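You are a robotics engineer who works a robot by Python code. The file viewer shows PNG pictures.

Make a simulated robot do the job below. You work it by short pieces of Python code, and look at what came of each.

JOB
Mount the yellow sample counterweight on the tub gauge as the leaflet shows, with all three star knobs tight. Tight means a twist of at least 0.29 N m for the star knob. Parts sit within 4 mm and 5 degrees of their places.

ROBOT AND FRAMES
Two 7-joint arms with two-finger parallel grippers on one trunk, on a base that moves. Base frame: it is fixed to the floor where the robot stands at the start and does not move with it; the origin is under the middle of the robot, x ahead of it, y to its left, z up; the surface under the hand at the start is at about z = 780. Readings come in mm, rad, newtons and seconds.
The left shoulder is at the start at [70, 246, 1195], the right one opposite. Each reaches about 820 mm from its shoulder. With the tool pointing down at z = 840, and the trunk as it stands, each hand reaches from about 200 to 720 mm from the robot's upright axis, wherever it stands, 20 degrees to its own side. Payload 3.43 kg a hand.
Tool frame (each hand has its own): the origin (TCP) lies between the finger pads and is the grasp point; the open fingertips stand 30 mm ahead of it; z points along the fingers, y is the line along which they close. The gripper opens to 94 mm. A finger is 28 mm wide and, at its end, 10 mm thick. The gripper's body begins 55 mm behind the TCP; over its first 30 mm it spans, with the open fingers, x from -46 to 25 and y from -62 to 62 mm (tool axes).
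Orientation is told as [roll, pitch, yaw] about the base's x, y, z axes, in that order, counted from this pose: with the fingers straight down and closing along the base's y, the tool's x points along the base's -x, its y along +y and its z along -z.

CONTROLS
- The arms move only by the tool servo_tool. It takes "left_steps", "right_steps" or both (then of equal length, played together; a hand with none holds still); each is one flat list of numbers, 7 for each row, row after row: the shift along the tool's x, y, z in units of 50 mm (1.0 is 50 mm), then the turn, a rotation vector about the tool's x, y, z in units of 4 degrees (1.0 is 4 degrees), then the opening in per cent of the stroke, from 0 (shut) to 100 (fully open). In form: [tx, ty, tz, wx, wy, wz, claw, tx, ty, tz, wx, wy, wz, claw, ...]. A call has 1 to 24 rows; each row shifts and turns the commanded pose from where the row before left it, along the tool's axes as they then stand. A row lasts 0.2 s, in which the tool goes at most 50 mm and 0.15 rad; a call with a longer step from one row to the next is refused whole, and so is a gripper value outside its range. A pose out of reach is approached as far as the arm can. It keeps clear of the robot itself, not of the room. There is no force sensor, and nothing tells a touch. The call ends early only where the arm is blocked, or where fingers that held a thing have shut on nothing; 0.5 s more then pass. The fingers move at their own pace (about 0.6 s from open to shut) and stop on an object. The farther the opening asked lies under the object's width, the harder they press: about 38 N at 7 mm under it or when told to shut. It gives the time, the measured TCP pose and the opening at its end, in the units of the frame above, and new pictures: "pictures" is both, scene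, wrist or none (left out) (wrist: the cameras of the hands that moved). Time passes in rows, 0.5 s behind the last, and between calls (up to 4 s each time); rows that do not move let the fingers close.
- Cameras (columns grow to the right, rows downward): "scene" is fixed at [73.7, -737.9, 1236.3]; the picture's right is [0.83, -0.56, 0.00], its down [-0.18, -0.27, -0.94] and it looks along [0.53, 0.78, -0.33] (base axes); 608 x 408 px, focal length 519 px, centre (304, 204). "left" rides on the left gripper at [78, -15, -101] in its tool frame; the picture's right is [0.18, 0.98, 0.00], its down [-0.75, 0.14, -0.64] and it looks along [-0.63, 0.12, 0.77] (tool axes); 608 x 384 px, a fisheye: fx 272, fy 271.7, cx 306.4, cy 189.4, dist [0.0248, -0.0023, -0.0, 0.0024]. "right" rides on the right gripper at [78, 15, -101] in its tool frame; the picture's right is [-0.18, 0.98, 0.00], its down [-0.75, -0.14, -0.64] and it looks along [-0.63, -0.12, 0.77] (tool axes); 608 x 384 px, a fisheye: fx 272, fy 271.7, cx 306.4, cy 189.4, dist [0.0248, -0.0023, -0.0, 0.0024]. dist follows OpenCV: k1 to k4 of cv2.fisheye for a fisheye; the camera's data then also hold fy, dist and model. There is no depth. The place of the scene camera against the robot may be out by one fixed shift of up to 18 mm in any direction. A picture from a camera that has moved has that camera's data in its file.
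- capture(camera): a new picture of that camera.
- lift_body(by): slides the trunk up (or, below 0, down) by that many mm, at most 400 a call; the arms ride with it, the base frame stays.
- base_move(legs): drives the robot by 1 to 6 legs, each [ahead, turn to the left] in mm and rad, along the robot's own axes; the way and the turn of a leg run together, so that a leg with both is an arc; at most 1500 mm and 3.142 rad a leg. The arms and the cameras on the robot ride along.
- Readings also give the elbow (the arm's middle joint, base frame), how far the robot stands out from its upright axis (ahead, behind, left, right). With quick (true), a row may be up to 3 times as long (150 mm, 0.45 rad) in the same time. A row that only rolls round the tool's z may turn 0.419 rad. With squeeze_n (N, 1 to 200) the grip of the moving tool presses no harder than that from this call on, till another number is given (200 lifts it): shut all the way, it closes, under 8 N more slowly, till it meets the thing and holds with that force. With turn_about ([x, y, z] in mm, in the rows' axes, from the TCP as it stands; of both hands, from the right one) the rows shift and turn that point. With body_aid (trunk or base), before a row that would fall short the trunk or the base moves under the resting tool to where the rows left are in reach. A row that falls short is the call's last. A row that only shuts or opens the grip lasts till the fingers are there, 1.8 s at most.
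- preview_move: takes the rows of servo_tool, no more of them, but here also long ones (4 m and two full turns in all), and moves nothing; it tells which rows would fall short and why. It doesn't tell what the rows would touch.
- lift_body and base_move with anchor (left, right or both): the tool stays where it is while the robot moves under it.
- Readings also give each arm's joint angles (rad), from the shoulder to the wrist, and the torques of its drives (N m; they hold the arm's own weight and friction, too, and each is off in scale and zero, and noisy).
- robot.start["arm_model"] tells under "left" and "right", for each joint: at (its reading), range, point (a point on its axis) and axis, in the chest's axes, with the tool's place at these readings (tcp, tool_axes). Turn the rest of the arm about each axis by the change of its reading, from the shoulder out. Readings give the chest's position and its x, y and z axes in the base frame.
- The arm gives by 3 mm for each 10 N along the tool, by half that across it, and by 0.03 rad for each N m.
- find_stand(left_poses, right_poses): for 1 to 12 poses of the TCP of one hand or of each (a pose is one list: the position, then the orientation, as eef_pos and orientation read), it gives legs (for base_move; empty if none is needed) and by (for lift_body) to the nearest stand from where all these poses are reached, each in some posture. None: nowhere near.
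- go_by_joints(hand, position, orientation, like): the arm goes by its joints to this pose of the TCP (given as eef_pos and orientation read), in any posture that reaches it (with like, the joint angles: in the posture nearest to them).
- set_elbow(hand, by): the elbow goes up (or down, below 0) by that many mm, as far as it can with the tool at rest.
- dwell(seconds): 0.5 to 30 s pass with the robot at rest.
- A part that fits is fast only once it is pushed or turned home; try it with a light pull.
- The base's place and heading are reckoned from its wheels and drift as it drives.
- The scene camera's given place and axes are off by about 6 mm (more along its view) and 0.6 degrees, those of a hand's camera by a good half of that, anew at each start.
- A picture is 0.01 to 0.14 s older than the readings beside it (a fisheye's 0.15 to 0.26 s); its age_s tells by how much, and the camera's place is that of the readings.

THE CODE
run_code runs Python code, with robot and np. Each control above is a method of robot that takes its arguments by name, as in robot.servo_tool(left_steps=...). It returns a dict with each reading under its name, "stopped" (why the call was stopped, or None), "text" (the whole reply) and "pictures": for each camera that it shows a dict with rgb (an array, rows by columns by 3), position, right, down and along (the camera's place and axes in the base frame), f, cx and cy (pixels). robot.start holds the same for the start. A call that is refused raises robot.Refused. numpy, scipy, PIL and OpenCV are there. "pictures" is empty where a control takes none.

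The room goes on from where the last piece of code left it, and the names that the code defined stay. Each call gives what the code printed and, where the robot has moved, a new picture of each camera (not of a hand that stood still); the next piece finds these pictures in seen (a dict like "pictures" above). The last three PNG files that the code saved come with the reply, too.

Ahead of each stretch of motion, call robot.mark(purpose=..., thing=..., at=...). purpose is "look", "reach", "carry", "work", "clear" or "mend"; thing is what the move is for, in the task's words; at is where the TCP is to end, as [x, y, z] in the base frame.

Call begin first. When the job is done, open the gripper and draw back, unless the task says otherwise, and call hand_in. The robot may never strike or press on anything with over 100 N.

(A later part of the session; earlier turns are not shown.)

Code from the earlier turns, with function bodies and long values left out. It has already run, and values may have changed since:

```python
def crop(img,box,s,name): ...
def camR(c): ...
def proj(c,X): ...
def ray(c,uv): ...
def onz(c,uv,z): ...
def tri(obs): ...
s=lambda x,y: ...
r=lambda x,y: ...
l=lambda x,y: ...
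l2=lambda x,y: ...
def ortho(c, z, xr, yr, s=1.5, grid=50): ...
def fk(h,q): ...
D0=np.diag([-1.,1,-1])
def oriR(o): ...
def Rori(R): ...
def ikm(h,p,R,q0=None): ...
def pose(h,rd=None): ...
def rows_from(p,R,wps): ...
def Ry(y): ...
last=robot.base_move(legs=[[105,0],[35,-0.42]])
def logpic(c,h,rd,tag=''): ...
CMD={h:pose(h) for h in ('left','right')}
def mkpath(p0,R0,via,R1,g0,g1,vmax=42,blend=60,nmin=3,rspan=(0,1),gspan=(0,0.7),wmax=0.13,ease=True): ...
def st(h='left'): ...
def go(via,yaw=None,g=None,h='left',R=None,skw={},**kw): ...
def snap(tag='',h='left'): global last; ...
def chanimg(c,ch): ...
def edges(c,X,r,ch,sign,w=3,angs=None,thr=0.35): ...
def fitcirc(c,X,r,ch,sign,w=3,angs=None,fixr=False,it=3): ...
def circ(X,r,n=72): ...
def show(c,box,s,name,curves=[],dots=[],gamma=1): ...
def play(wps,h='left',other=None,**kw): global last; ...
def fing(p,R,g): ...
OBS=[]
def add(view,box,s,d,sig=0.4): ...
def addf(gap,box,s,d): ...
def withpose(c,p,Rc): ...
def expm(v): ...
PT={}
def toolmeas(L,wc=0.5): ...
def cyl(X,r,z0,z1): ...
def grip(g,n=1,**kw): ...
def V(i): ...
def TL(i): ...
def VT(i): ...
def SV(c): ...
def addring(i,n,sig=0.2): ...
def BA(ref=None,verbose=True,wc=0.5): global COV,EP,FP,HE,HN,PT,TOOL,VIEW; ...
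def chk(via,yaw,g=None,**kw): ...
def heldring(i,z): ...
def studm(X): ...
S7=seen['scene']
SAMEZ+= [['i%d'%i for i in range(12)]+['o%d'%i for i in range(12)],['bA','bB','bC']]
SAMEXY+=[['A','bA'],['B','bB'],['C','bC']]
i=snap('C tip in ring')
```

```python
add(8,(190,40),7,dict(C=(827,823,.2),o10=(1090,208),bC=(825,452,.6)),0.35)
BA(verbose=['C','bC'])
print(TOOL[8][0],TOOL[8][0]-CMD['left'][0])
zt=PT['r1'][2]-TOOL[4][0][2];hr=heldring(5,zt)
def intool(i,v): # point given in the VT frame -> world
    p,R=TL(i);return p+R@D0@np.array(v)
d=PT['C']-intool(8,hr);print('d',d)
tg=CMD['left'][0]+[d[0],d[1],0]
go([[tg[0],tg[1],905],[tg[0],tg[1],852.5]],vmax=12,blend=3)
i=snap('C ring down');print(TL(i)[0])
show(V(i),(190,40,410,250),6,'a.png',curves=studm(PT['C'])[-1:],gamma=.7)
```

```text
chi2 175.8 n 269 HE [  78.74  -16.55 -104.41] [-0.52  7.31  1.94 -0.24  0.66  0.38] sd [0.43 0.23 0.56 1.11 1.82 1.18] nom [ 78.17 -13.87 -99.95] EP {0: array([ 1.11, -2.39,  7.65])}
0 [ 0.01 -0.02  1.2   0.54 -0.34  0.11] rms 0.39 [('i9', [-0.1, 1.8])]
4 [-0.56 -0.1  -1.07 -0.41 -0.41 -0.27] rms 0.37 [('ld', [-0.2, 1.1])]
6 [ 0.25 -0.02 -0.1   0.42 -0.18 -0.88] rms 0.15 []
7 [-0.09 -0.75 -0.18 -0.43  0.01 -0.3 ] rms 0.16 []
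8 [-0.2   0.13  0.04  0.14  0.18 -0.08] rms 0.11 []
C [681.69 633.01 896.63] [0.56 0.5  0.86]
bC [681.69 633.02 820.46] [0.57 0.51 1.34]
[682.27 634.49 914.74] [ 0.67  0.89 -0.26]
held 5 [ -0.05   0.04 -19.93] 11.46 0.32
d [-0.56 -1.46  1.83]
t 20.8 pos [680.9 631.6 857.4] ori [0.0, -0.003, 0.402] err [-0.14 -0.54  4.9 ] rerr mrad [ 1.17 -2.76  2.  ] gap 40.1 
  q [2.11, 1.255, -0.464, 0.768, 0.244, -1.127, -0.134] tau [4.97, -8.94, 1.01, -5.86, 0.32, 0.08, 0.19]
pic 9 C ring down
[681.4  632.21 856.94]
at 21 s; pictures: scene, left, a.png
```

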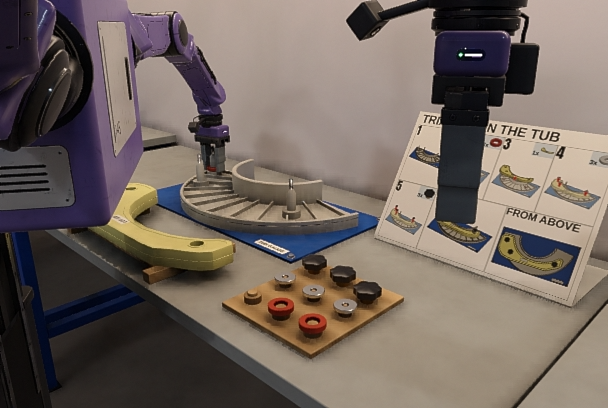

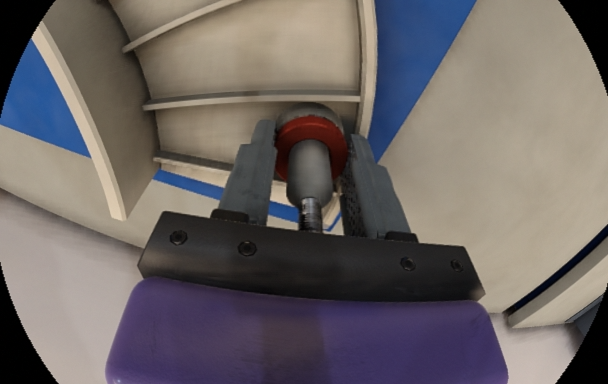

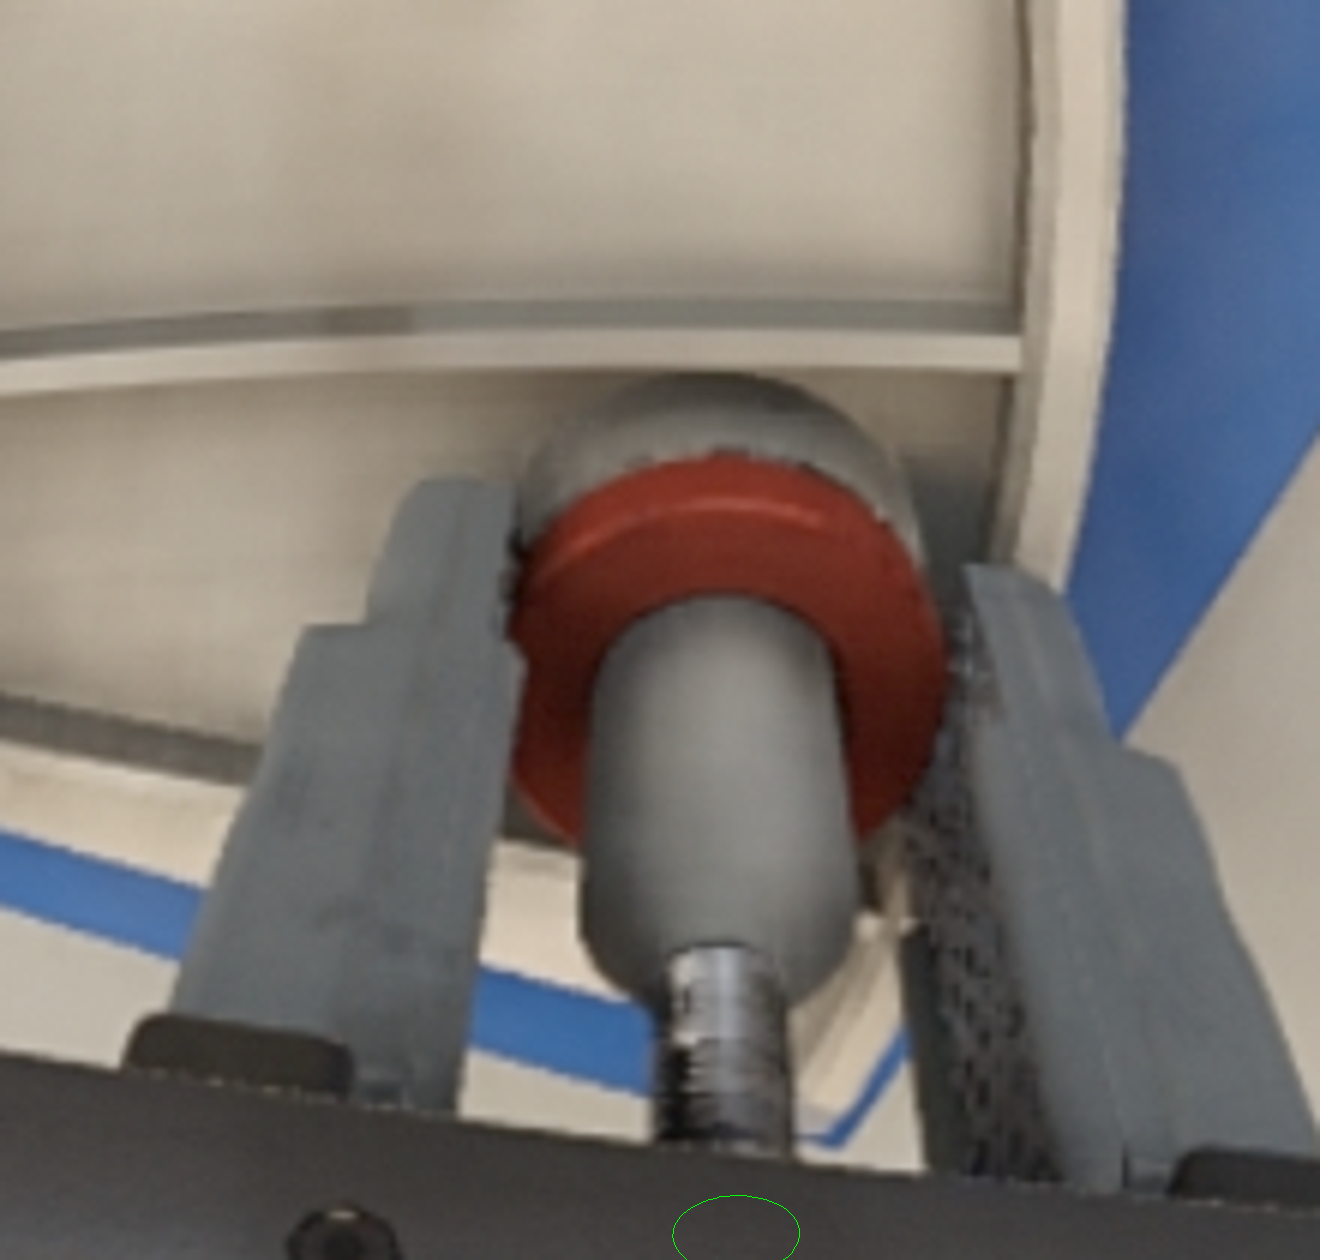

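```python
for z in (820,823,826,829): print(z,np.linalg.norm(onz(V(8),[190+828/7,40+278/7],z)[0][:2]-PT['C'][:2]),np.linalg.norm(onz(V(8),[190+1010/7,40+455/7],z)[0][:2]-PT['C'][:2]))
OBS[:]=[o for o in OBS if o[1]!='bC']
CMD['left']=(CMD['left'][0]+np.array([0.4,0.3,0.1]),CMD['left'][1])
p=CMD['left'][0].copy()
robot.mark(purpose='clear',thing='red ring',at=[p[0],p[1],950])
w=[(p+[0,0,3.5],CMD['left'][1],62),(p+[0,0,6],CMD['left'][1],64)]
play(w);st()
via=[[p[0],p[1],985],[660,330,975],[590,40,950],[448.8,-123.8,890],[448.8,-123.8,830.7]]
chk(via,-0.41,vmax=48)
robot.mark(purpose='reach',thing='red ring',at=via[-1])
go(via,-0.41,vmax=48,rspan=(0.1,0.9),blend=45)
i=snap('r2 down');print(TL(i)[0]);heldring(i,PT['r2'][2]-TL(i)[0][2])
```

```text
820 19.973256937012525 20.63203853904762
823 20.865877194951413 20.32131166557247
826 21.758549502274118 20.08279874881779
829 22.651267705280272 19.919094045796946
t 21.8 pos [680.4 631.3 859.7] ori [0.0, -0.001, 0.402] err [-1.04 -1.14  1.1 ] rerr mrad [ 0.39 -0.92  2.  ] gap 60.1 
  q [2.155, 1.244, -0.511, 0.787, 0.25, -1.126, -0.136] tau [5.62, -10.85, 1.01, -6.85, 0.11, -0.04, 0.16]
23 left hand would fall short: row 20 (row 20: the arm would meet the robot's body; short by 43.0 mm and 0.035 rad; another posture of the arm reaches the last pose; with body_aid the robot looks for a place from which the rows are in reach)
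Traceback (most recent call last):
  File "code26", line 10, in <module>
    chk(via,-0.41,vmax=48)
    ~~~^^^^^^^^^^^^^^^^^^^
  File "code20", line 6, in chk
    assert 'every row' in t
           ^^^^^^^^^^^^^^^^
AssertionError
at 22 s; pictures: scene, left
```

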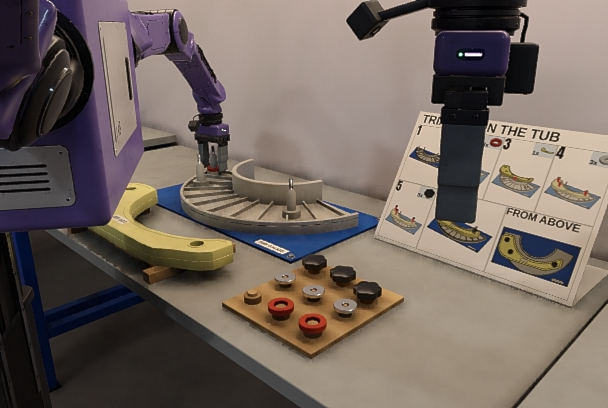

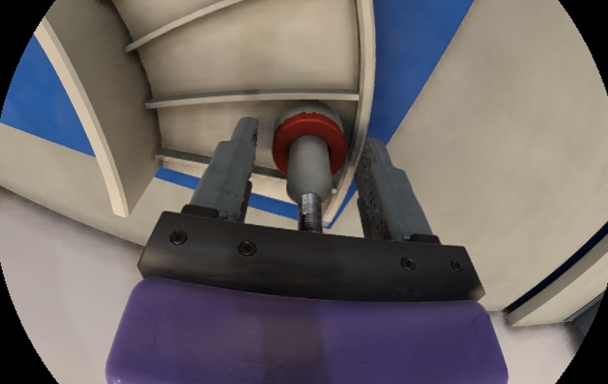

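```python
i=snap('C released');C=PT['C']
for k in (9,10):
    print(TL(k)[0])
show(V(10),(240,85,380,200),10,'a.png',curves=[circ([C[0],C[1],835],21),circ([C[0],C[1],825],21),circ([C[0],C[1],808],20.5)],gamma=.6)
show(V(10),(240,85,380,200),10,'b.png',gamma=.6)
def pv(via,yaw,**kw):
    try: chk(via,yaw,**kw)
    except AssertionError: pass
for yaw in (-0.41,-0.8):
  for via in ([[p[0],p[1],985],[680,330,975],[620,20,940],[448.8,-123.8,875],[448.8,-123.8,830.7]],[[p[0],p[1],985],[680,330,975],[640,-50,940],[448.8,-123.8,880],[448.8,-123.8,830.7]],[[p[0],p[1],985],[680,330,975],[640,-50,940],[462.5,-192.5,880],[462.5,-192.5,830.7]]):
    pv(via,yaw,vmax=48,rspan=(0.1,0.9),blend=45)
```

```text
pic 10 C released
[681.4  632.21 856.94]
[681.27 632.07 859.54]
23 left hand would fall short: row 20 (row 20: the arm would meet the robot's body; short by 35.0 mm and 0.035 rad; another posture of the arm reaches the last pose; with body_aid the robot looks for a place from which the rows are in reach)
24 left hand would fall short: row 20 (row 20: the arm would meet the robot's body; short by 12.0 mm and 0.017 rad; another posture of the arm reaches the last pose; with body_aid the robot looks for a place from which the rows are in reach)
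25 left hand would fall short: row 11 (row 11: the arm would meet the robot's body; short by 10.0 mm and 0.017 rad; another posture of the arm reaches the last pose; with body_aid the robot looks for a place from which the rows are in reach)
23 left hand would fall short: row 20 (row 20: the arm would meet the robot's body; short by 10.0 mm and 0.017 rad; another posture of the arm reaches the last pose; with body_aid the robot looks for a place from which the rows are in reach)
24 left hand would fall short: row 21 (row 21: the arm would meet the robot's body; short by 12.0 mm and 0.017 rad; another posture of the arm reaches the last pose; with body_aid the robot looks for a place from which the rows are in reach)
25 left hand would fall short: row 12 (row 12: the arm would meet the robot's body; short by 89.0 mm and 0.035 rad; another posture of the arm reaches the last pose; with body_aid the robot looks for a place from which the rows are in reach)
at 22 s; pictures: scene, a.png, b.png
```

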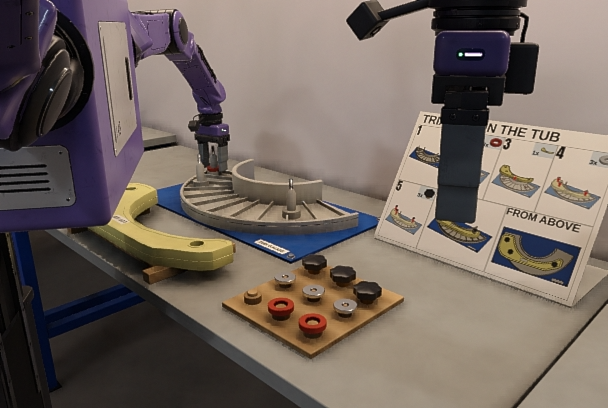

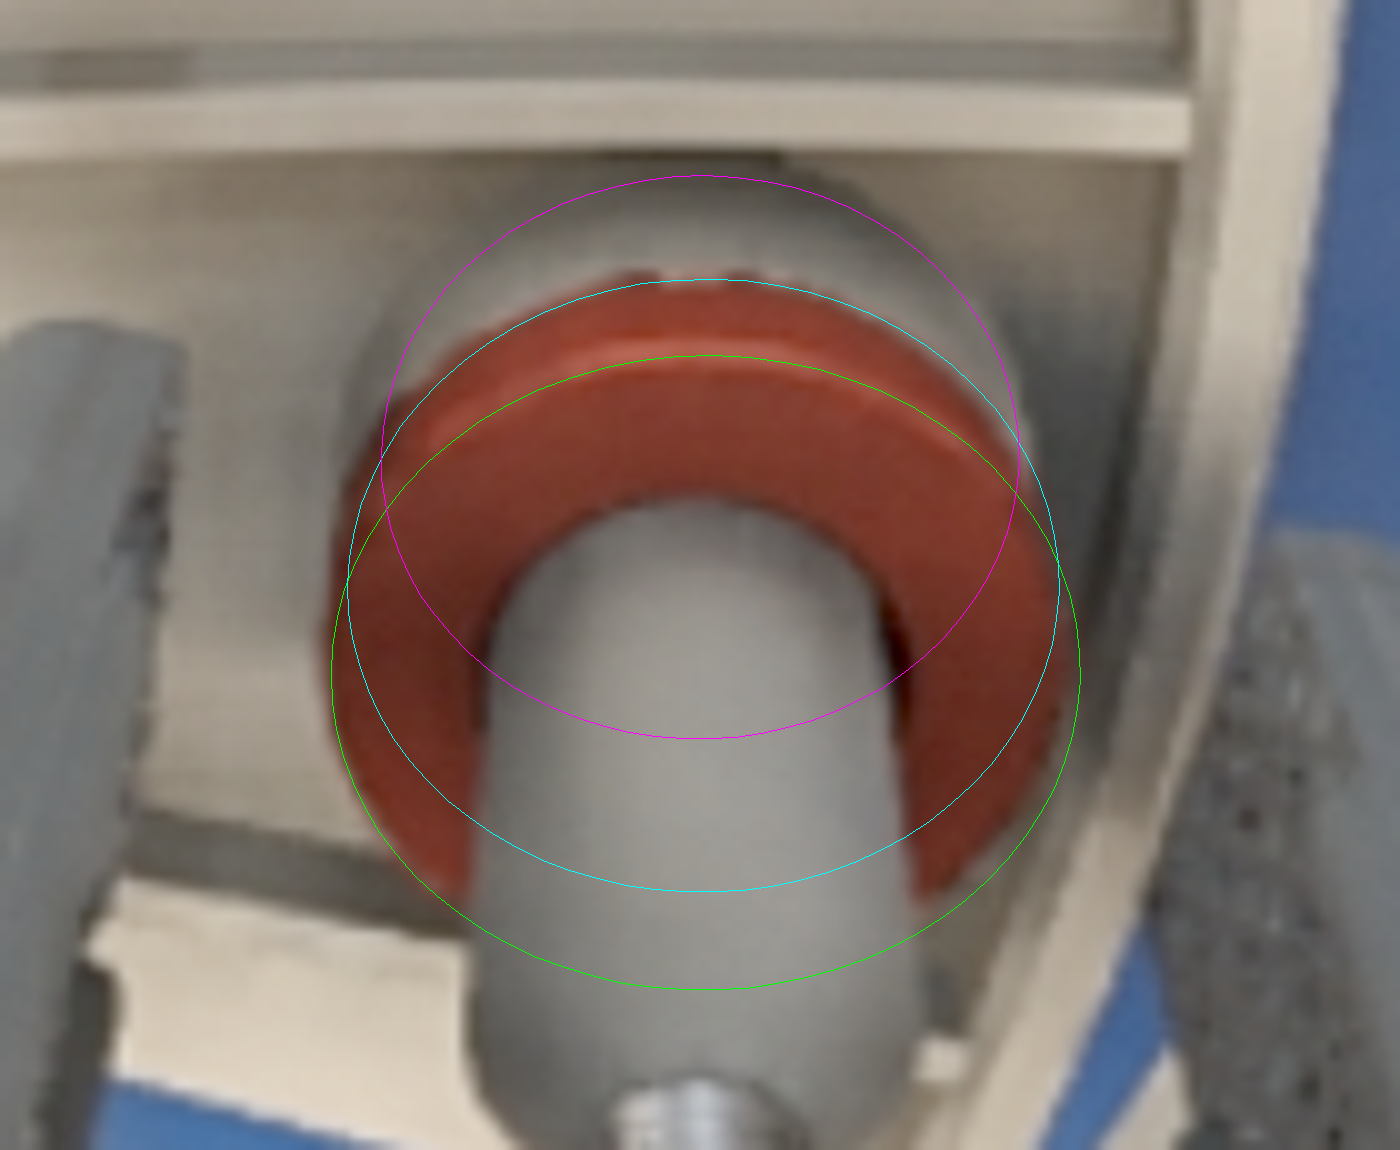

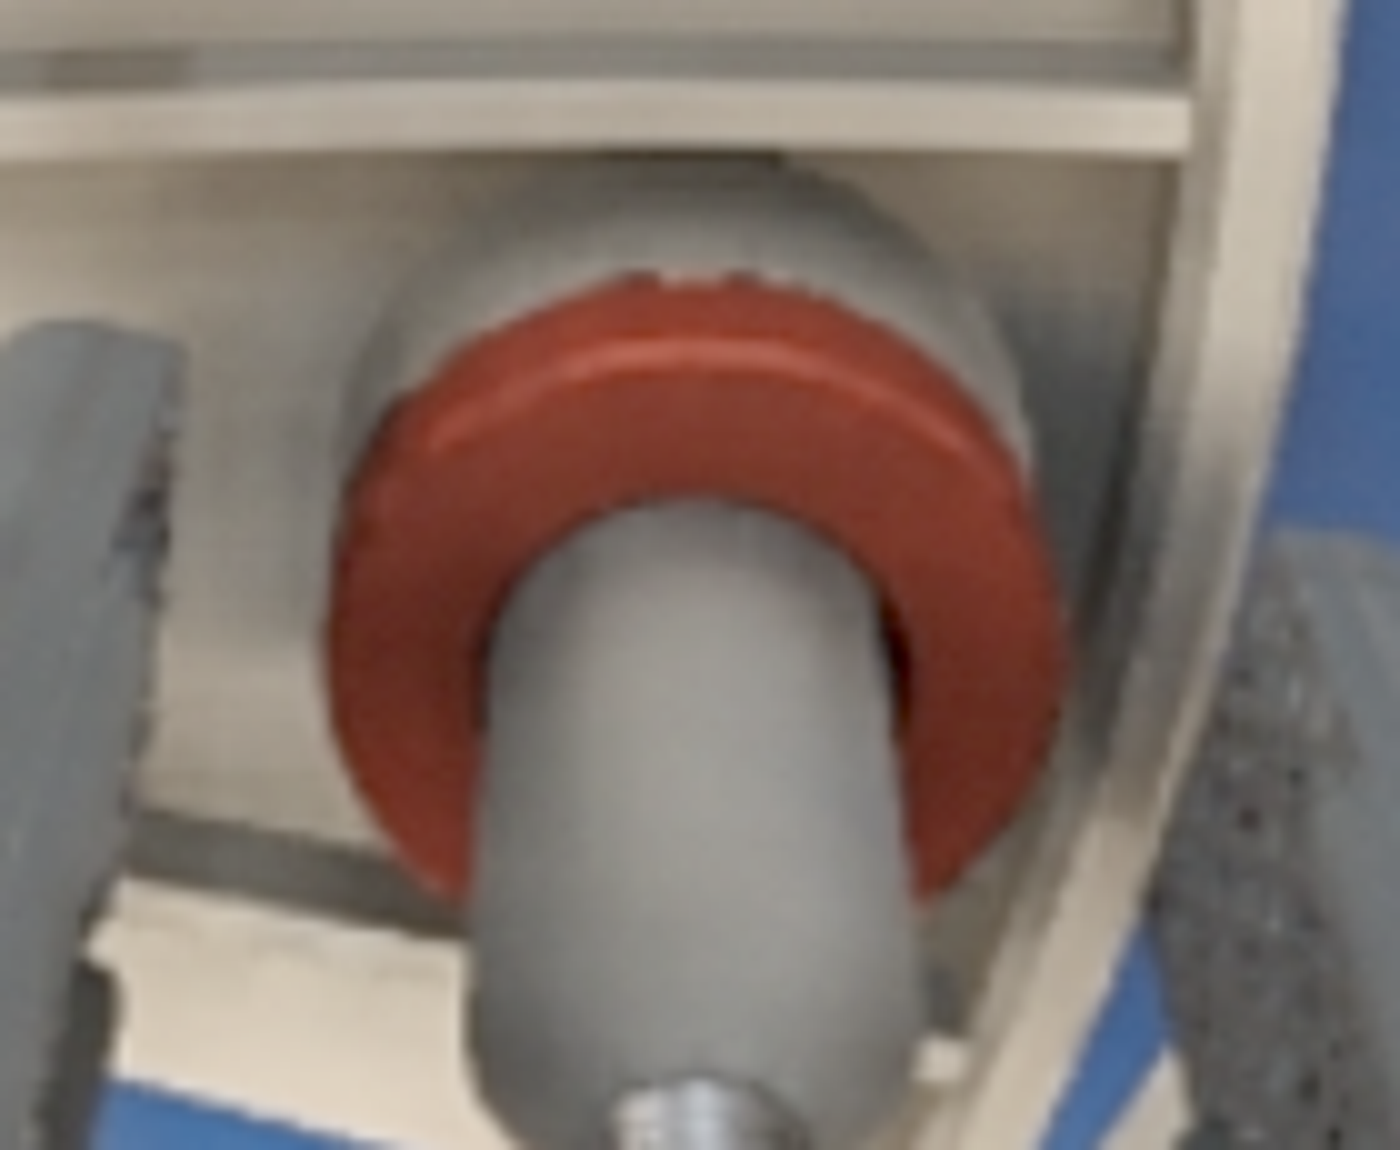

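```python
def pvw(w):
    s=max(1,int(np.ceil(len(w)/24)));ww=w if s==1 else [w[int(round(k))] for k in np.linspace(0,len(w)-1,24)]
    t=robot.preview_move(left_steps=rows_from(*CMD['left'],ww))['text'];return t[:125]
print(last['text'])
for yaw in (0,-0.41,-0.9):
  for nm,mid in dict(a=[[680,330,970],[640,60,900],[448.8,-123.8,865]],b=[[620,330,960],[540,60,920],[448.8,-123.8,865]],c=[[700,330,970],[660,-60,880],[448.8,-123.8,865]],d=[[660,330,970],[560,-80,960],[448.8,-123.8,920]]).items():
    via=[[p[0],p[1],980]]+mid+[[448.8,-123.8,830.7]]
    w=mkpath(*CMD['left'],via,Ry(yaw),64,64,vmax=49,rspan=(0.1,0.9),blend=45)
    print(yaw,nm,len(w),pvw(w))
```

```text
time_s: 21.8
left_eef_pos: [680.4, 631.3, 859.7]
left_orientation: [0.0, -0.001, 0.402]
left_finger_gap: 60.1
left_joint angles: [2.155, 1.244, -0.511, 0.787, 0.25, -1.126, -0.136]
left_joint torques: [5.62, -10.85, 1.01, -6.85, 0.11, -0.04, 0.16]
left_elbow: [485.5, 416.8, 1214.8]
right_eef_pos: [414.8, -476.1, 1120.3]
right_orientation: [-0.003, 0.001, -0.908]
right_finger_gap: 93.9
right_joint angles: [2.655, 1.124, 0.672, 1.977, 1.388, 1.871, -2.595]
right_joint torques: [10.67, -6.25, 7.67, -2.83, -0.12, -0.17, 0.04]
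right_elbow: [82.4, -527.5, 1309.5]
left joints allow a turn about the tool's z of: [3.142, -3.316]
trunk travel left (down, up): [-775.0, 65.0]
robot x, y, heading: [137.1, -8.9, -0.41]
stands out: [490.0, 272.0, 861.0, 577.0]
chest position: [140.0, -7.5, 1195.1]
chest axes: [[0.9164, -0.4003, -0.0001], [0.4003, 0.9164, -0.0001], [0.0001, 0.0001, 1.0]]
0 a 23 left hand would fall short: row 20 (row 20: the arm would meet the robot's body; short by 45.0 mm and 0.017 rad; another post
0 b 22 left hand would fall short: row 18 (row 18: the arm would meet the robot's body; short by 12.0 mm and 0.0 rad; another postur
0 c 24 left hand would fall short: row 21 (row 21: the arm would meet the robot's body; short by 47.0 mm and 0.017 rad; another post
0 d 24 left hand would fall short: row 20 (row 20: the arm would meet the robot's body; short by 33.0 mm and 0.017 rad; another post
-0.41 a 23 left hand would fall short: row 20 (row 20: the arm would meet the robot's body; short by 34.0 mm and 0.035 rad; another post
-0.41 b 22 left hand would fall short: row 19 (row 19: the arm would meet the robot's body; short by 46.0 mm and 0.052 rad; another post
-0.41 c 24 left hand would fall short: row 21 (row 21: the arm would meet the robot's body; short by 24.0 mm and 0.017 rad; another post
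-0.41 d 24 left hand would fall short: row 20 (row 20: the arm would meet the robot's body; short by 12.0 mm and 0.017 rad; another post
-0.9 a 23 left hand would fall short: row 20 (row 20: the arm would meet the robot's body; short by 11.0 mm and 0.017 rad; another post
-0.9 b 22 left hand would fall short: row 19 (row 19: the arm would meet the robot's body; short by 34.0 mm and 0.052 rad; another post
-0.9 c 24 left hand would fall short: row 22 (row 22: the arm would meet the robot's body; short by 46.0 mm and 0.0 rad; another postur
-0.9 d 24 left hand would fall short: row 21 (row 21: the arm would meet the robot's body; short by 44.0 mm and 0.052 rad; another post
at 22 s; pictures: scene
```

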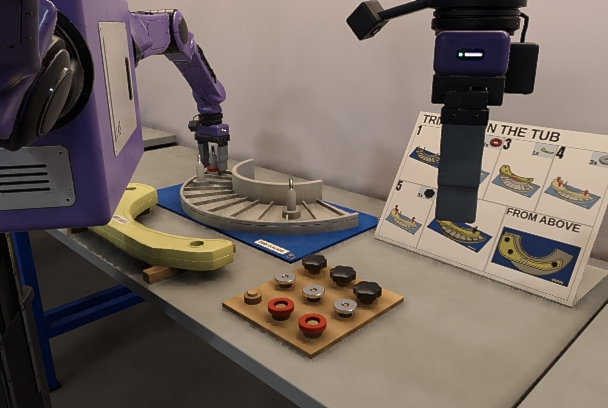

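```python
base=[(np.array([p[0],p[1],970]),Ry(0.4),64),(np.array([660,330,970]),Ry(0),64),(np.array([570,40,920]),Ry(-0.41),64)]
for tgt in ([448.8,-123.8],[462.5,-192.5]):
  print('long',pvw(base+[(np.array(tgt+[870]),Ry(-0.41),64),(np.array(tgt+[831]),Ry(-0.41),64)]))
  for v in (45,35,28,20):
    w=mkpath(base[-1][0],base[-1][1],[tgt+[875],tgt+[830.7]],Ry(-0.41),64,64,vmax=v,blend=25)
    print(v,len(w),pvw(base+w))
```

```text
long left hand would fall short: row 4 (row 4: the arm would meet the robot's body; short by 93.0 mm and 0.0 rad; another posture 
45 8 left hand would fall short: row 7 (row 7: the arm would meet the robot's body; short by 10.0 mm and 0.0 rad; another posture 
35 10 left hand would fall short: row 8 (row 8: the arm would meet the robot's body; short by 10.0 mm and 0.0 rad; another posture 
28 11 left hand would fall short: row 9 (row 9: the arm would meet the robot's body; short by 17.0 mm and 0.0 rad; another posture 
20 15 left hand would fall short: row 11 (row 11: the arm would meet the robot's body; short by 18.0 mm and 0.0 rad; another postur
long left hand would fall short: row 4 (row 4: the arm would meet the robot's body; short by 140.0 mm and 0.0 rad; another posture
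45 9 left hand would fall short: row 8 (row 8: the arm would meet the robot's body; short by 43.0 mm and 0.0 rad; another posture 
35 11 left hand would fall short: row 8 (row 8: the arm would meet the robot's body; short by 8.0 mm and 0.0 rad; another posture o
28 13 left hand would fall short: row 9 (row 9: the arm would meet the robot's body; short by 7.0 mm and 0.0 rad; another posture o
20 17 left hand would fall short: row 11 (row 11: the arm would meet the robot's body; short by 10.0 mm and 0.0 rad; another postur
at 22 s; pictures: scene
```

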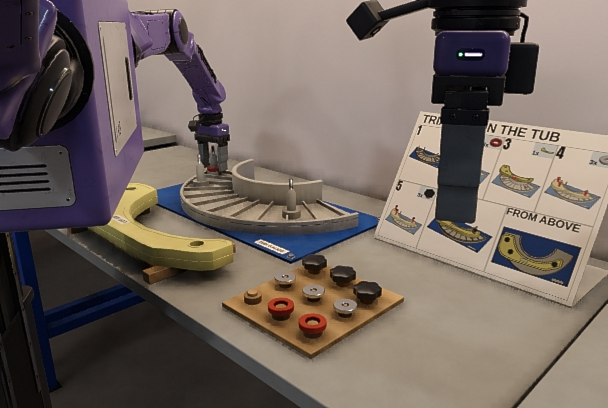

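```python
def pl(seq): return pvw([(np.array(s[:3],float),Ry(s[3]),64) for s in seq])
up=[p[0],p[1],975,0.4]
for tgt in ([448.8,-123.8],[462.5,-192.5]):
  end=[tgt+[875,-.41],tgt+[831,-.41]]
  print(tgt)
  print('rev',pl([up,[650,330,980,0.1],[590,60,975,-.2],[436,-55,900,-.41]]+end))
  print('hi',pl([up,[650,330,1020,0.1],[560,60,1030,-.2],[490,-55,1000,-.41]]+end))
  print('near',pl([up,[560,330,975,0.1],[520,100,950,-.2],[450,0,930,-.41]]+end))
  print('far',pl([up,[760,330,975,0.1],[740,0,930,-.2],[640,-170,880,-.41]]+end))
  print('low',pl([up,[650,330,975,0.1],[600,100,880,-.2],[540,0,865,-.41]]+end))
  for y in (-1.5,0.6,1.2):
    print('yaw',y,pl([up,[650,330,975,0.4],[590,60,940,(y+0.4)/2],tgt+[875,y],tgt+[831,y]]))
```

```text
[448.8, -123.8]
rev left hand would fall short: row 4 (row 4: the arm would meet the robot's body; short by 29.0 mm and 0.035 rad; another postur
hi left hand would fall short: row 3, 4, 5 (row 3: the arm would meet the robot's body; short by 41.0 mm and 0.035 rad; another 
near left hand would fall short: row 3, 4, 5, 6 (row 3: joint 4 at its end (1 is at the shoulder); short by 149.0 mm and 0.192 rad
far left hand would fall short: row 5 (row 5: the arm would meet the robot's body; short by 44.0 mm and 0.0 rad; another posture 
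low left hand would fall short: row 5 (row 5: the arm would meet the robot's body; short by 95.0 mm and 0.0 rad; another posture 
yaw -1.5 left hand would fall short: row 4 (row 4: the arm would meet the robot's body; short by 43.0 mm and 0.175 rad; another postur
yaw 0.6 left hand would fall short: row 4 (row 4: the arm would meet the robot's body; short by 133.0 mm and 0.052 rad; another postu
yaw 1.2 left hand would fall short: row 4, 5 (row 4: the arm would meet the robot's body; short by 154.0 mm and 0.262 rad; another po
[462.5, -192.5]
rev left hand would fall short: row 4 (row 4: the arm would meet the robot's body; short by 29.0 mm and 0.035 rad; another postur
hi left hand would fall short: row 3, 4, 5 (row 3: the arm would meet the robot's body; short by 41.0 mm and 0.035 rad; another 
near left hand would fall short: row 3, 4, 5 (row 3: joint 4 at its end (1 is at the shoulder); short by 149.0 mm and 0.192 rad; a
far every row is in reach
low left hand would fall short: row 5 (row 5: the arm would meet the robot's body; short by 145.0 mm and 0.0 rad; another posture
yaw -1.5 every row is in reach
yaw 0.6 left hand would fall short: row 4 (row 4: the arm would meet the robot's body; short by 180.0 mm and 0.07 rad; another postur
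yaw 1.2 left hand would fall short: row 4, 5 (row 4: the arm would meet the robot's body; short by 203.0 mm and 0.279 rad; another po
at 22 s; pictures: scene
```

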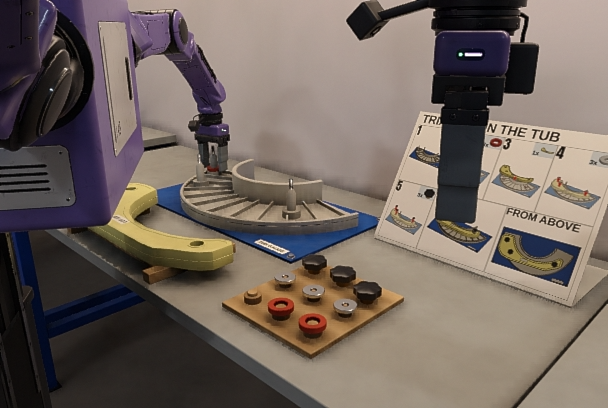

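```python
for tgt in ([448.8,-123.8],[462.5,-192.5]):
 for yaw in (-1.37,-1.7,-2.0):
  for nm,mid in dict(a=[[650,330,970],[600,40,930]],c=[[670,330,970],[650,-60,920]]).items():
    via=[[p[0],p[1],975]]+mid+[tgt+[880],tgt+[830.7]]
    w=mkpath(*CMD['left'],via,Ry(yaw),64,64,vmax=49.5,rspan=(0.08,0.93),blend=45,wmax=0.145)
    print(tgt,yaw,nm,len(w),pvw(w))
```

```text
[448.8, -123.8] -1.37 a 22 left hand would fall short: row 20 (row 20: the arm would meet the robot's body; short by 46.0 mm and 0.052 rad; another post
[448.8, -123.8] -1.37 c 24 left hand would fall short: row 22 (row 22: the arm would meet the robot's body; short by 35.0 mm and 0.017 rad; another post
[448.8, -123.8] -1.7 a 22 left hand would fall short: row 20 (row 20: the arm would meet the robot's body; short by 23.0 mm and 0.035 rad; another post
[448.8, -123.8] -1.7 c 24 left hand would fall short: row 22 (row 22: the arm would meet the robot's body; short by 12.0 mm and 0.017 rad; another post
[448.8, -123.8] -2.0 a 22 left hand would fall short: row 20 (row 20: the arm would meet the robot's body; short by 12.0 mm and 0.017 rad; another post
[448.8, -123.8] -2.0 c 24 left hand would fall short: row 23 (row 23: the arm would meet the robot's body; short by 20.0 mm and 0.0 rad; another postur
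[462.5, -192.5] -1.37 a 23 left hand would fall short: row 20 (row 20: the arm would meet the robot's body; short by 10.0 mm and 0.017 rad; another post
[462.5, -192.5] -1.37 c 24 left hand would fall short: row 22 (row 22: the arm would meet the robot's body; short by 46.0 mm and 0.035 rad; another post
[462.5, -192.5] -1.7 a 23 left hand would fall short: row 21 (row 21: the arm would meet the robot's body; short by 22.0 mm and 0.017 rad; another post
[462.5, -192.5] -1.7 c 24 left hand would fall short: row 22 (row 22: the arm would meet the robot's body; short by 11.0 mm and 0.0 rad; another postur
[462.5, -192.5] -2.0 a 23 every row is in reach
[462.5, -192.5] -2.0 c 24 every row is in reach
at 22 s; pictures: scene
```

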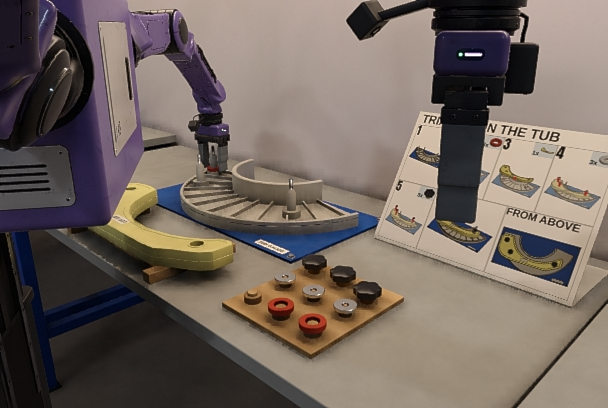

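```python
tgt=[462.5,-192.5]
via=[[p[0],p[1],975],[650,330,970],[600,40,930],tgt+[880],tgt+[830.7]]
w=mkpath(*CMD['left'],via,Ry(-2.0),64,66,vmax=49.5,rspan=(0.08,0.93),blend=45,wmax=0.145)
for a in w: print(a[0],round(Rori(a[1])[2],2))
```

```text
[681.44 632.44 874.08] 0.4
[681.44 632.44 908.92] 0.4
[680.84 626.68 956.39] 0.35
[676.47 584.69 974.21] 0.22
[671.47 536.57 973.42] 0.08
[666.47 488.45 972.62] -0.05
[661.47 440.33 971.82] -0.19
[656.47 392.21 971.03] -0.32
[651.11 344.14 969.6 ] -0.46
[644.17 296.46 965.29] -0.59
[636.07 249.2  958.85] -0.73
[627.92 201.95 952.34] -0.86
[619.78 154.7  945.82] -1.0
[611.63 107.45 939.3 ] -1.13
[602.33  60.47 932.6 ] -1.27
[585.17  16.01 924.72] -1.4
[561.43 -25.22 915.97] -1.54
[537.21 -66.18 907.17] -1.67
[ 512.99 -107.13  898.36] -1.81
[ 488.77 -148.08  889.55] -1.94
[ 466.44 -185.84  871.37] -2.0
[ 462.5  -192.5   842.31] -2.0
[ 462.5 -192.5  830.7] -2.0
at 22 s; pictures: none, as the robot has not moved
```

```python
w=w[:-2]+[(np.array(tgt+[z]),Ry(-2.0),66) for z in (852,837,830.7)]
print(pvw(w))
robot.mark(purpose='reach',thing='red ring',at=tgt+[830.7])
play(w);st()
i=snap('r3 down');print(TL(i)[0]);heldring(i,PT['r3'][2]-TL(i)[0][2])
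```

```text
every row is in reach
t 28.1 pos [ 462.6 -192.8  830.6] ori [-0.001, 0.003, -1.996] err [ 0.1 -0.3 -0.1] rerr mrad [ 3.14 -0.33  4.  ] gap 60.1 
  q [1.937, -0.173, 0.742, 1.735, -0.99, -0.794, 0.187] tau [13.27, 2.43, 6.12, -2.66, 0.11, 0.1, 0.15]
pic 11 r3 down
[ 462.26 -192.05  831.14]
held 11 [ -2.07   0.15 -21.01] 11.39 0.17
at 28 s; pictures: scene, left
```

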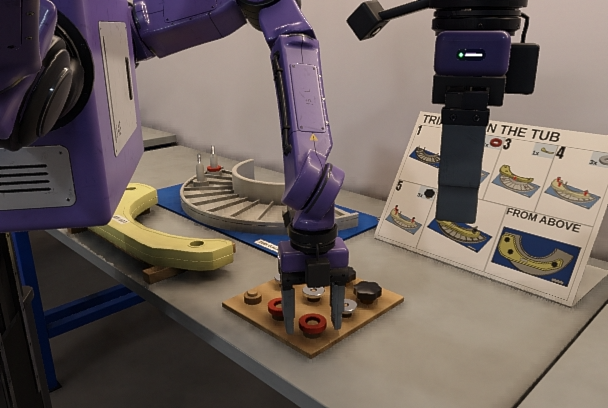

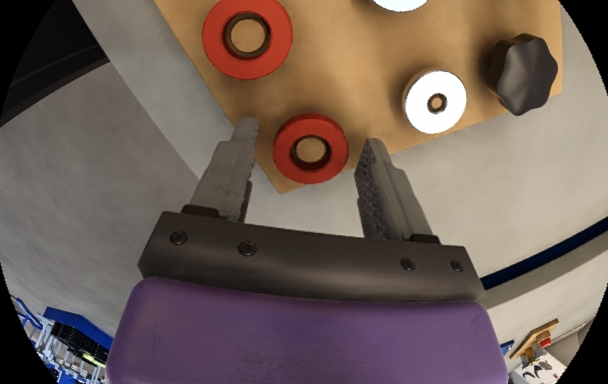

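```python
S11=seen['scene']
addring(11,'r3');addring(11,'r2')
show(V(11),(220,10,580,210),4.2,'a.png',curves=[[PT[k]] for k in ('t2','t3','w3','k3')]+fing(*TL(11),60.1))
grip(0);snap('r3 gripped')
S12=robot.capture(camera='scene')['pictures']['scene']
def fbox(p,R,g): return [p+np.array([[14,sg*g/2,30],[-14,sg*g/2,30],[-14,sg*(g/2+10),30],[14,sg*(g/2+10),30],[14,sg*g/2,30]])@R.T for sg in (1,-1)]
X=PT['r3']
show(SV(S11),(265,285,365,360),13,'b.png',curves=fbox(*TL(11),60.1)+cyl(X,21,X[2]-10,X[2]),gamma=.7)
show(SV(S12),(265,285,365,360),13,'c.png',gamma=.7)
```

```text
11 r3 [ 463.27 -190.14  810.14] 11.38 0.14
11 r2 [ 450.11 -122.32  810.15] 11.25 0.08
t 28.9 pos [ 462.5 -192.3  831.1] ori [0.001, 0.003, -1.996] err [0.  0.2 0.4] rerr mrad [ 2.32 -2.15  4.  ] gap 40.3 
  q [1.939, -0.175, 0.74, 1.737, -0.991, -0.791, 0.19] tau [13.86, 3.36, 6.27, -2.68, 0.22, 0.04, 0.1]
pic 12 r3 gripped
at 29 s; pictures: scene, left, a.png, b.png, c.png
```

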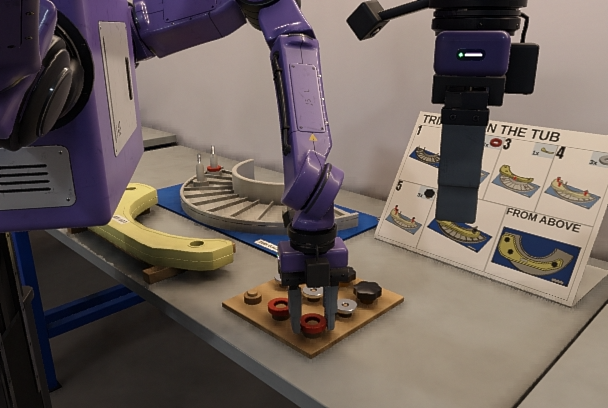

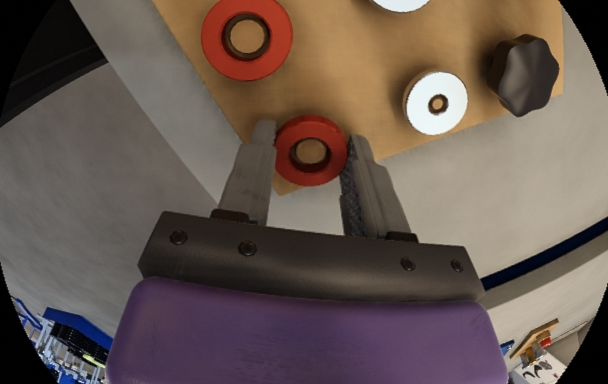

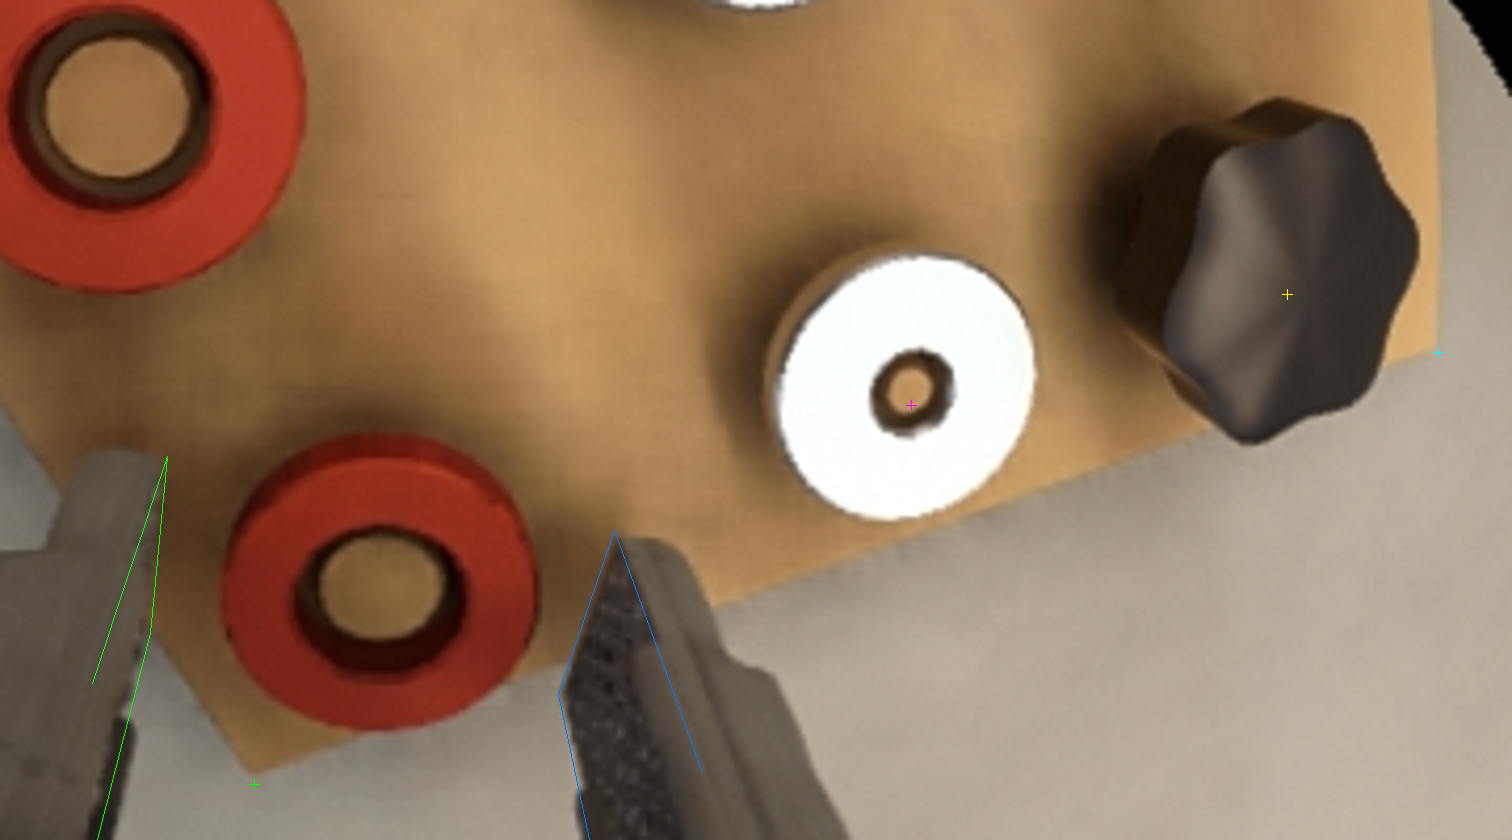

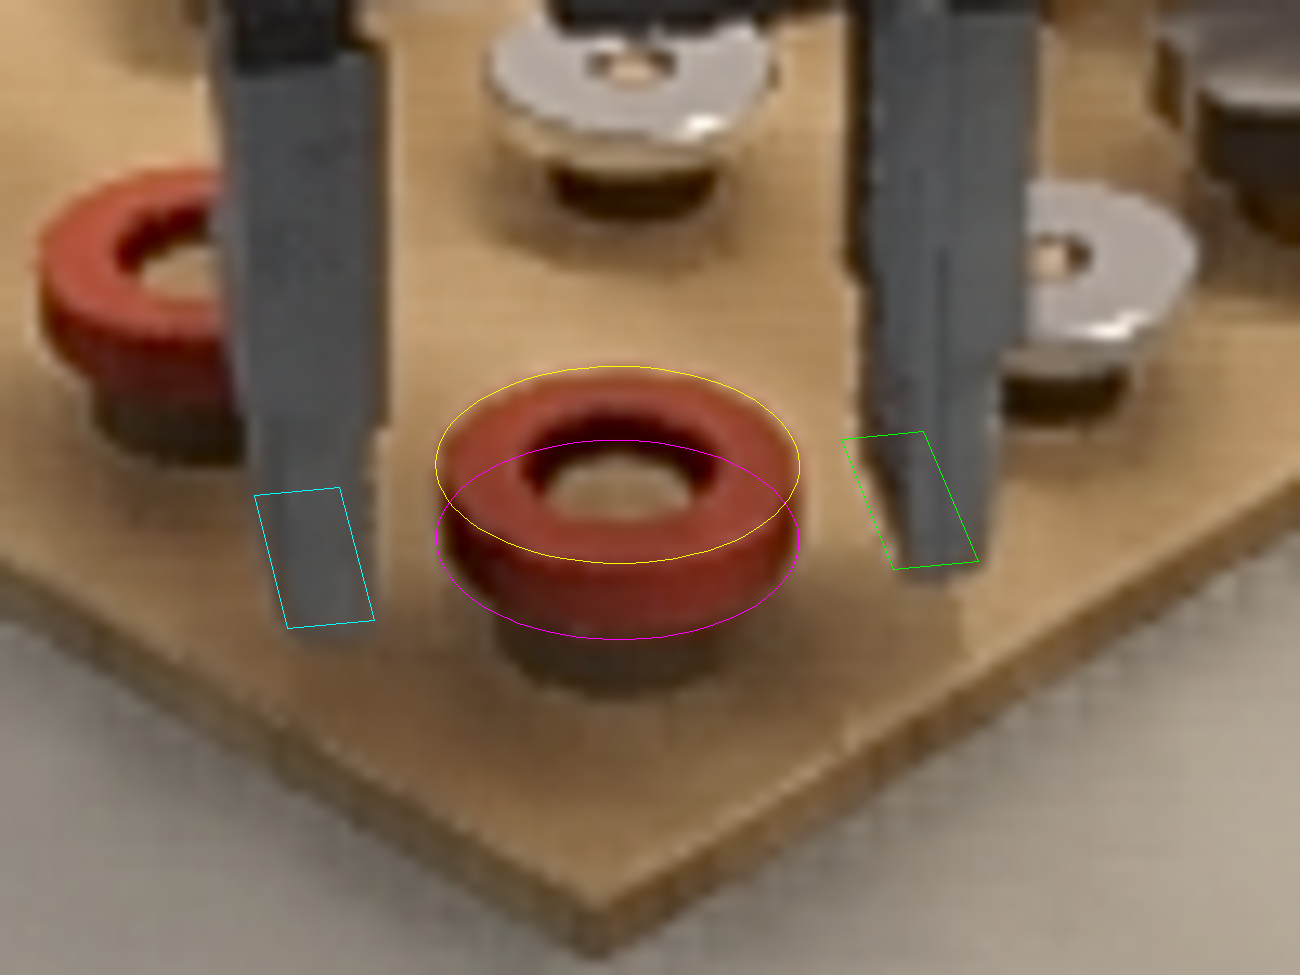

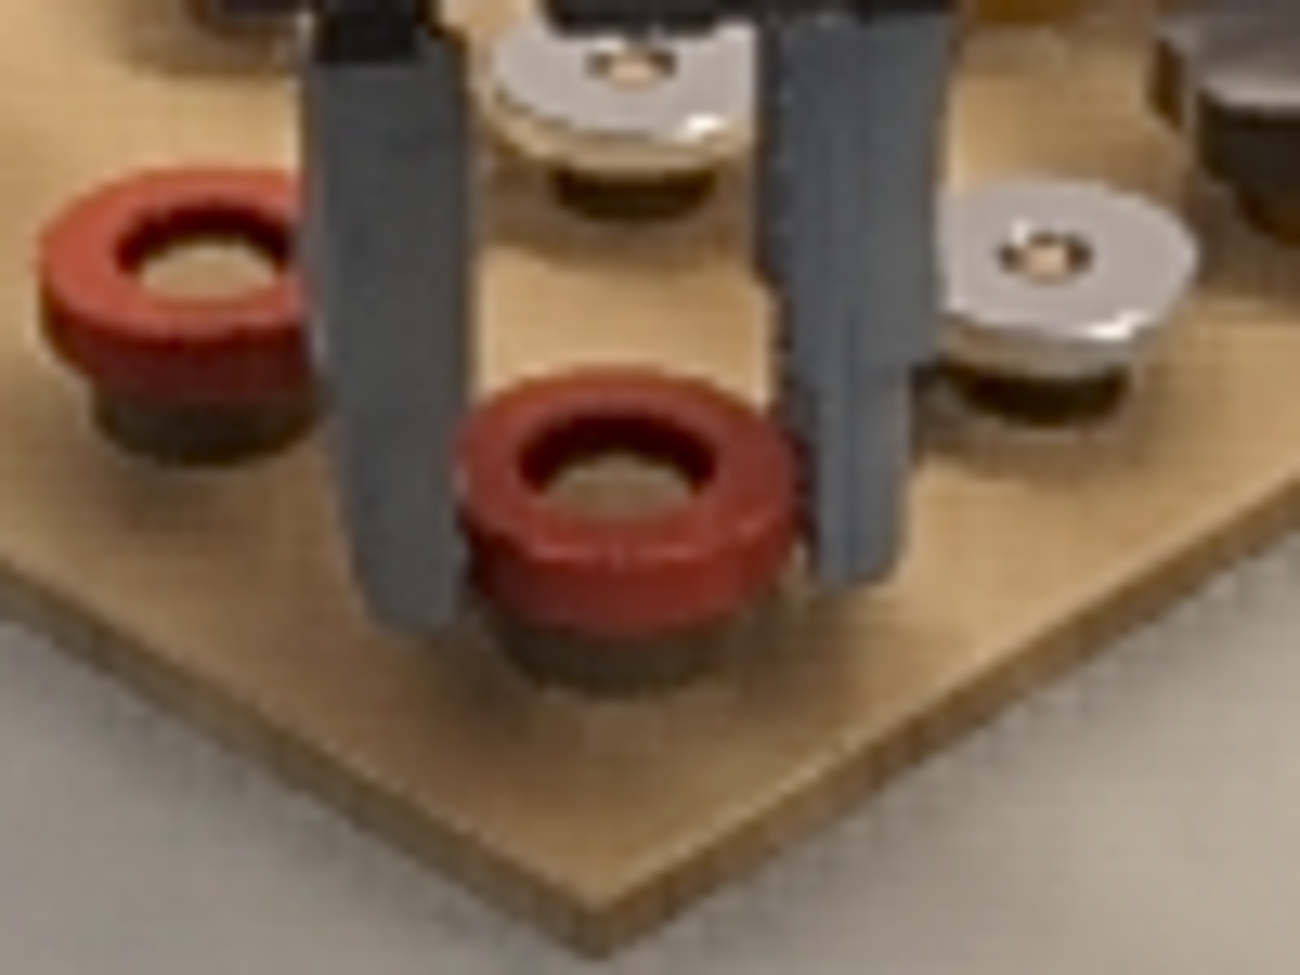

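```python
def addwasher(i,n,sig=0.2,r=18.5):
    c=V(i);X,r_,E,e=fitcirc(c,PT[n],r,'B',-1,w=3);print(i,n,X,round(r_,2),round(e,2))
    add(i,(0,0),1,{n:proj(c,X)[0]},sig)
add(11,(220,10),4.2,dict(t2=(253,775),t3=(1438,345),k3=(1303,278,.4)),0.3);addwasher(11,'w3');addwasher(2,'w1');addwasher(2,'w2')
addring(12,'r2');addwasher(12,'w3')
addf(60.1,(220,10),4.2,{(1,-1):(167,456),(1,1):(617,535),(-1,1):(559,692)})
for o in list(OBS):
    if o[1] in('k1','k2','k3') and o[0]!=11: add(o[0],(0,0),1,{o[1]:o[2]},1.0)
BA(verbose=['A','B','C','r1','r2','r3','w1','w2','w3','k3','t1'])
zt=PT['r3'][2]-TOOL[12][0][2];hr=heldring(12,zt)
B=PT['B'];p=CMD['left'][0].copy()
for yaw in (-0.6,0,0.4):
    via=[[p[0],p[1],890],[610,40,960],[640,330,975],[B[0],B[1],965],[B[0],B[1],915]]
    w=mkpath(*CMD['left'],via,Ry(yaw),0,0,vmax=49.5,rspan=(0.06,0.9),blend=40,wmax=0.145);print(yaw,len(w),pvw(w))
```

```text
11 w3 [ 536.38 -176.58  806.01] 18.27 0.08
2 w1 [508.8  -40.61 805.98] 18.69 0.17
2 w2 [ 522.48 -109.6   806.02] 18.73 0.17
12 r2 [ 449.38 -122.88  810.15] 11.34 0.07
12 w3 [ 536.75 -177.72  806.01] 18.44 0.08
chi2 201.4 n 284 HE [  78.08  -16.57 -103.76] [-1.    8.3   1.04 -0.32  0.39  0.72] sd [0.34 0.21 0.45 1.   1.54 1.09] nom [ 77.92 -13.95 -99.98] EP {0: array([ 1.1 , -2.01,  6.89])}
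0 [ 0.01 -0.01  1.41  0.32 -0.42  0.1 ] rms 0.38 [('i9', [-0.1, 1.8])]
8 [-0.24  0.11  0.    0.21  0.19 -0.08] rms 0.11 []
11 [-0.27 -0.62  0.98  0.28 -0.09  0.95] rms 0.14 []
12 [ 0.   -0.11 -0.38 -0.05  0.13  0.06] rms 0.03 []
A [680.32 207.95 896.11] [0.86 0.77 0.79]
B [606.12 557.09 896.1 ] [0.47 0.5  0.81]
C [681.83 633.19 896.07] [0.54 0.49 0.81]
r1 [435.47 -55.03 809.6 ] [0.29 0.28 0.56]
r2 [ 449.4  -123.4   809.52] [0.28 0.29 0.56]
r3 [ 462.85 -191.76  809.54] [0.3  0.39 0.55]
w1 [509.01 -40.14 805.5 ] [0.35 0.3  0.59]
w2 [ 522.71 -109.12  805.54] [0.37 0.34 0.59]
w3 [ 536.43 -177.84  805.56] [0.37 0.38 0.59]
k3 [ 594.85 -164.63  811.95] [1.39 0.69 1.51]
t1 [389.91 -28.76 786.43] [0.31 0.32 0.59]
held 12 [ -0.32   0.18 -21.29] 11.56 0.12
-0.6 21 every row is in reach
0 21 every row is in reach
0.4 22 every row is in reach
at 29 s; pictures: scene
```

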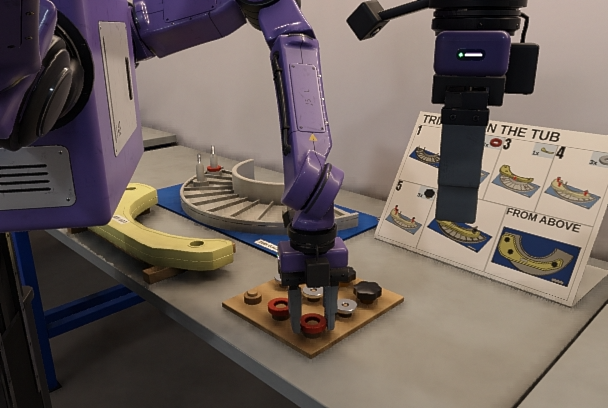

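```python
for yaw in (-0.6,0,0.4):
    print(yaw,pl([[p[0],p[1],890,-2],[610,40,960,-2+(yaw+2)*.35],[640,330,975,-2+(yaw+2)*.7],[B[0],B[1],965,yaw],[B[0],B[1],856,yaw],[B[0],B[1],965,yaw],[640,330,970,-2.2+(yaw+2.2)*.7],[610,40,930,-2.2+(yaw+2.2)*.35],[449.4,-123.4,880,-2.2],[449.4,-123.4,831,-2.2]]))
yaw=0.0
off=Ry(yaw)@D0@hr;tg=B[:2]-off[:2]
via=[[p[0],p[1],890],[610,40,960],[635,330,972],[tg[0],tg[1],962],[tg[0],tg[1],936]]
w=mkpath(*CMD['left'],via,Ry(yaw),0,0,vmax=49.5,rspan=(0.06,0.92),blend=35,wmax=0.145)+[(np.r_[tg,z],Ry(yaw),0) for z in (926,917)]
for a in w[:4]+w[-6:]: print(a[0])
robot.mark(purpose='carry',thing='red ring',at=[tg[0],tg[1],856])
play(w);st()
i=snap('B tip in ring');print(TL(i)[0])
show(V(i),(190,40,410,200),6.5,'a.png',curves=studm(PT['B'])[-1:]+[[PT[k]] for k in ('o8','o9','i8','i9','C')],gamma=.7)
```

```text
-0.6 every row is in reach
0 every row is in reach
0.4 every row is in reach
[ 462.5  -192.5   846.24]
[ 465.83 -187.25  880.13]
[ 488.14 -152.09  902.17]
[ 513.35 -112.34  914.13]
[615.57 484.33 965.2 ]
[609.52 532.43 962.66]
[606.45 556.81 947.65]
[606.44 556.92 936.  ]
[606.44 556.92 926.  ]
[606.44 556.92 917.  ]
t 33.8 pos [605.9 557.9 917.1] ori [0.0, 0.0, 0.001] err [-0.54  0.98  0.1 ] rerr mrad [0. 0. 1.] gap 40.3 
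  q [2.674, 0.806, -1.131, 1.573, 0.421, -0.791, -0.819] tau [5.11, -15.02, 0.21, -5.36, 0.14, 0.13, 0.06]
pic 13 B tip in ring
[604.76 558.14 918.13]
at 34 s; pictures: scene, left, a.png
```

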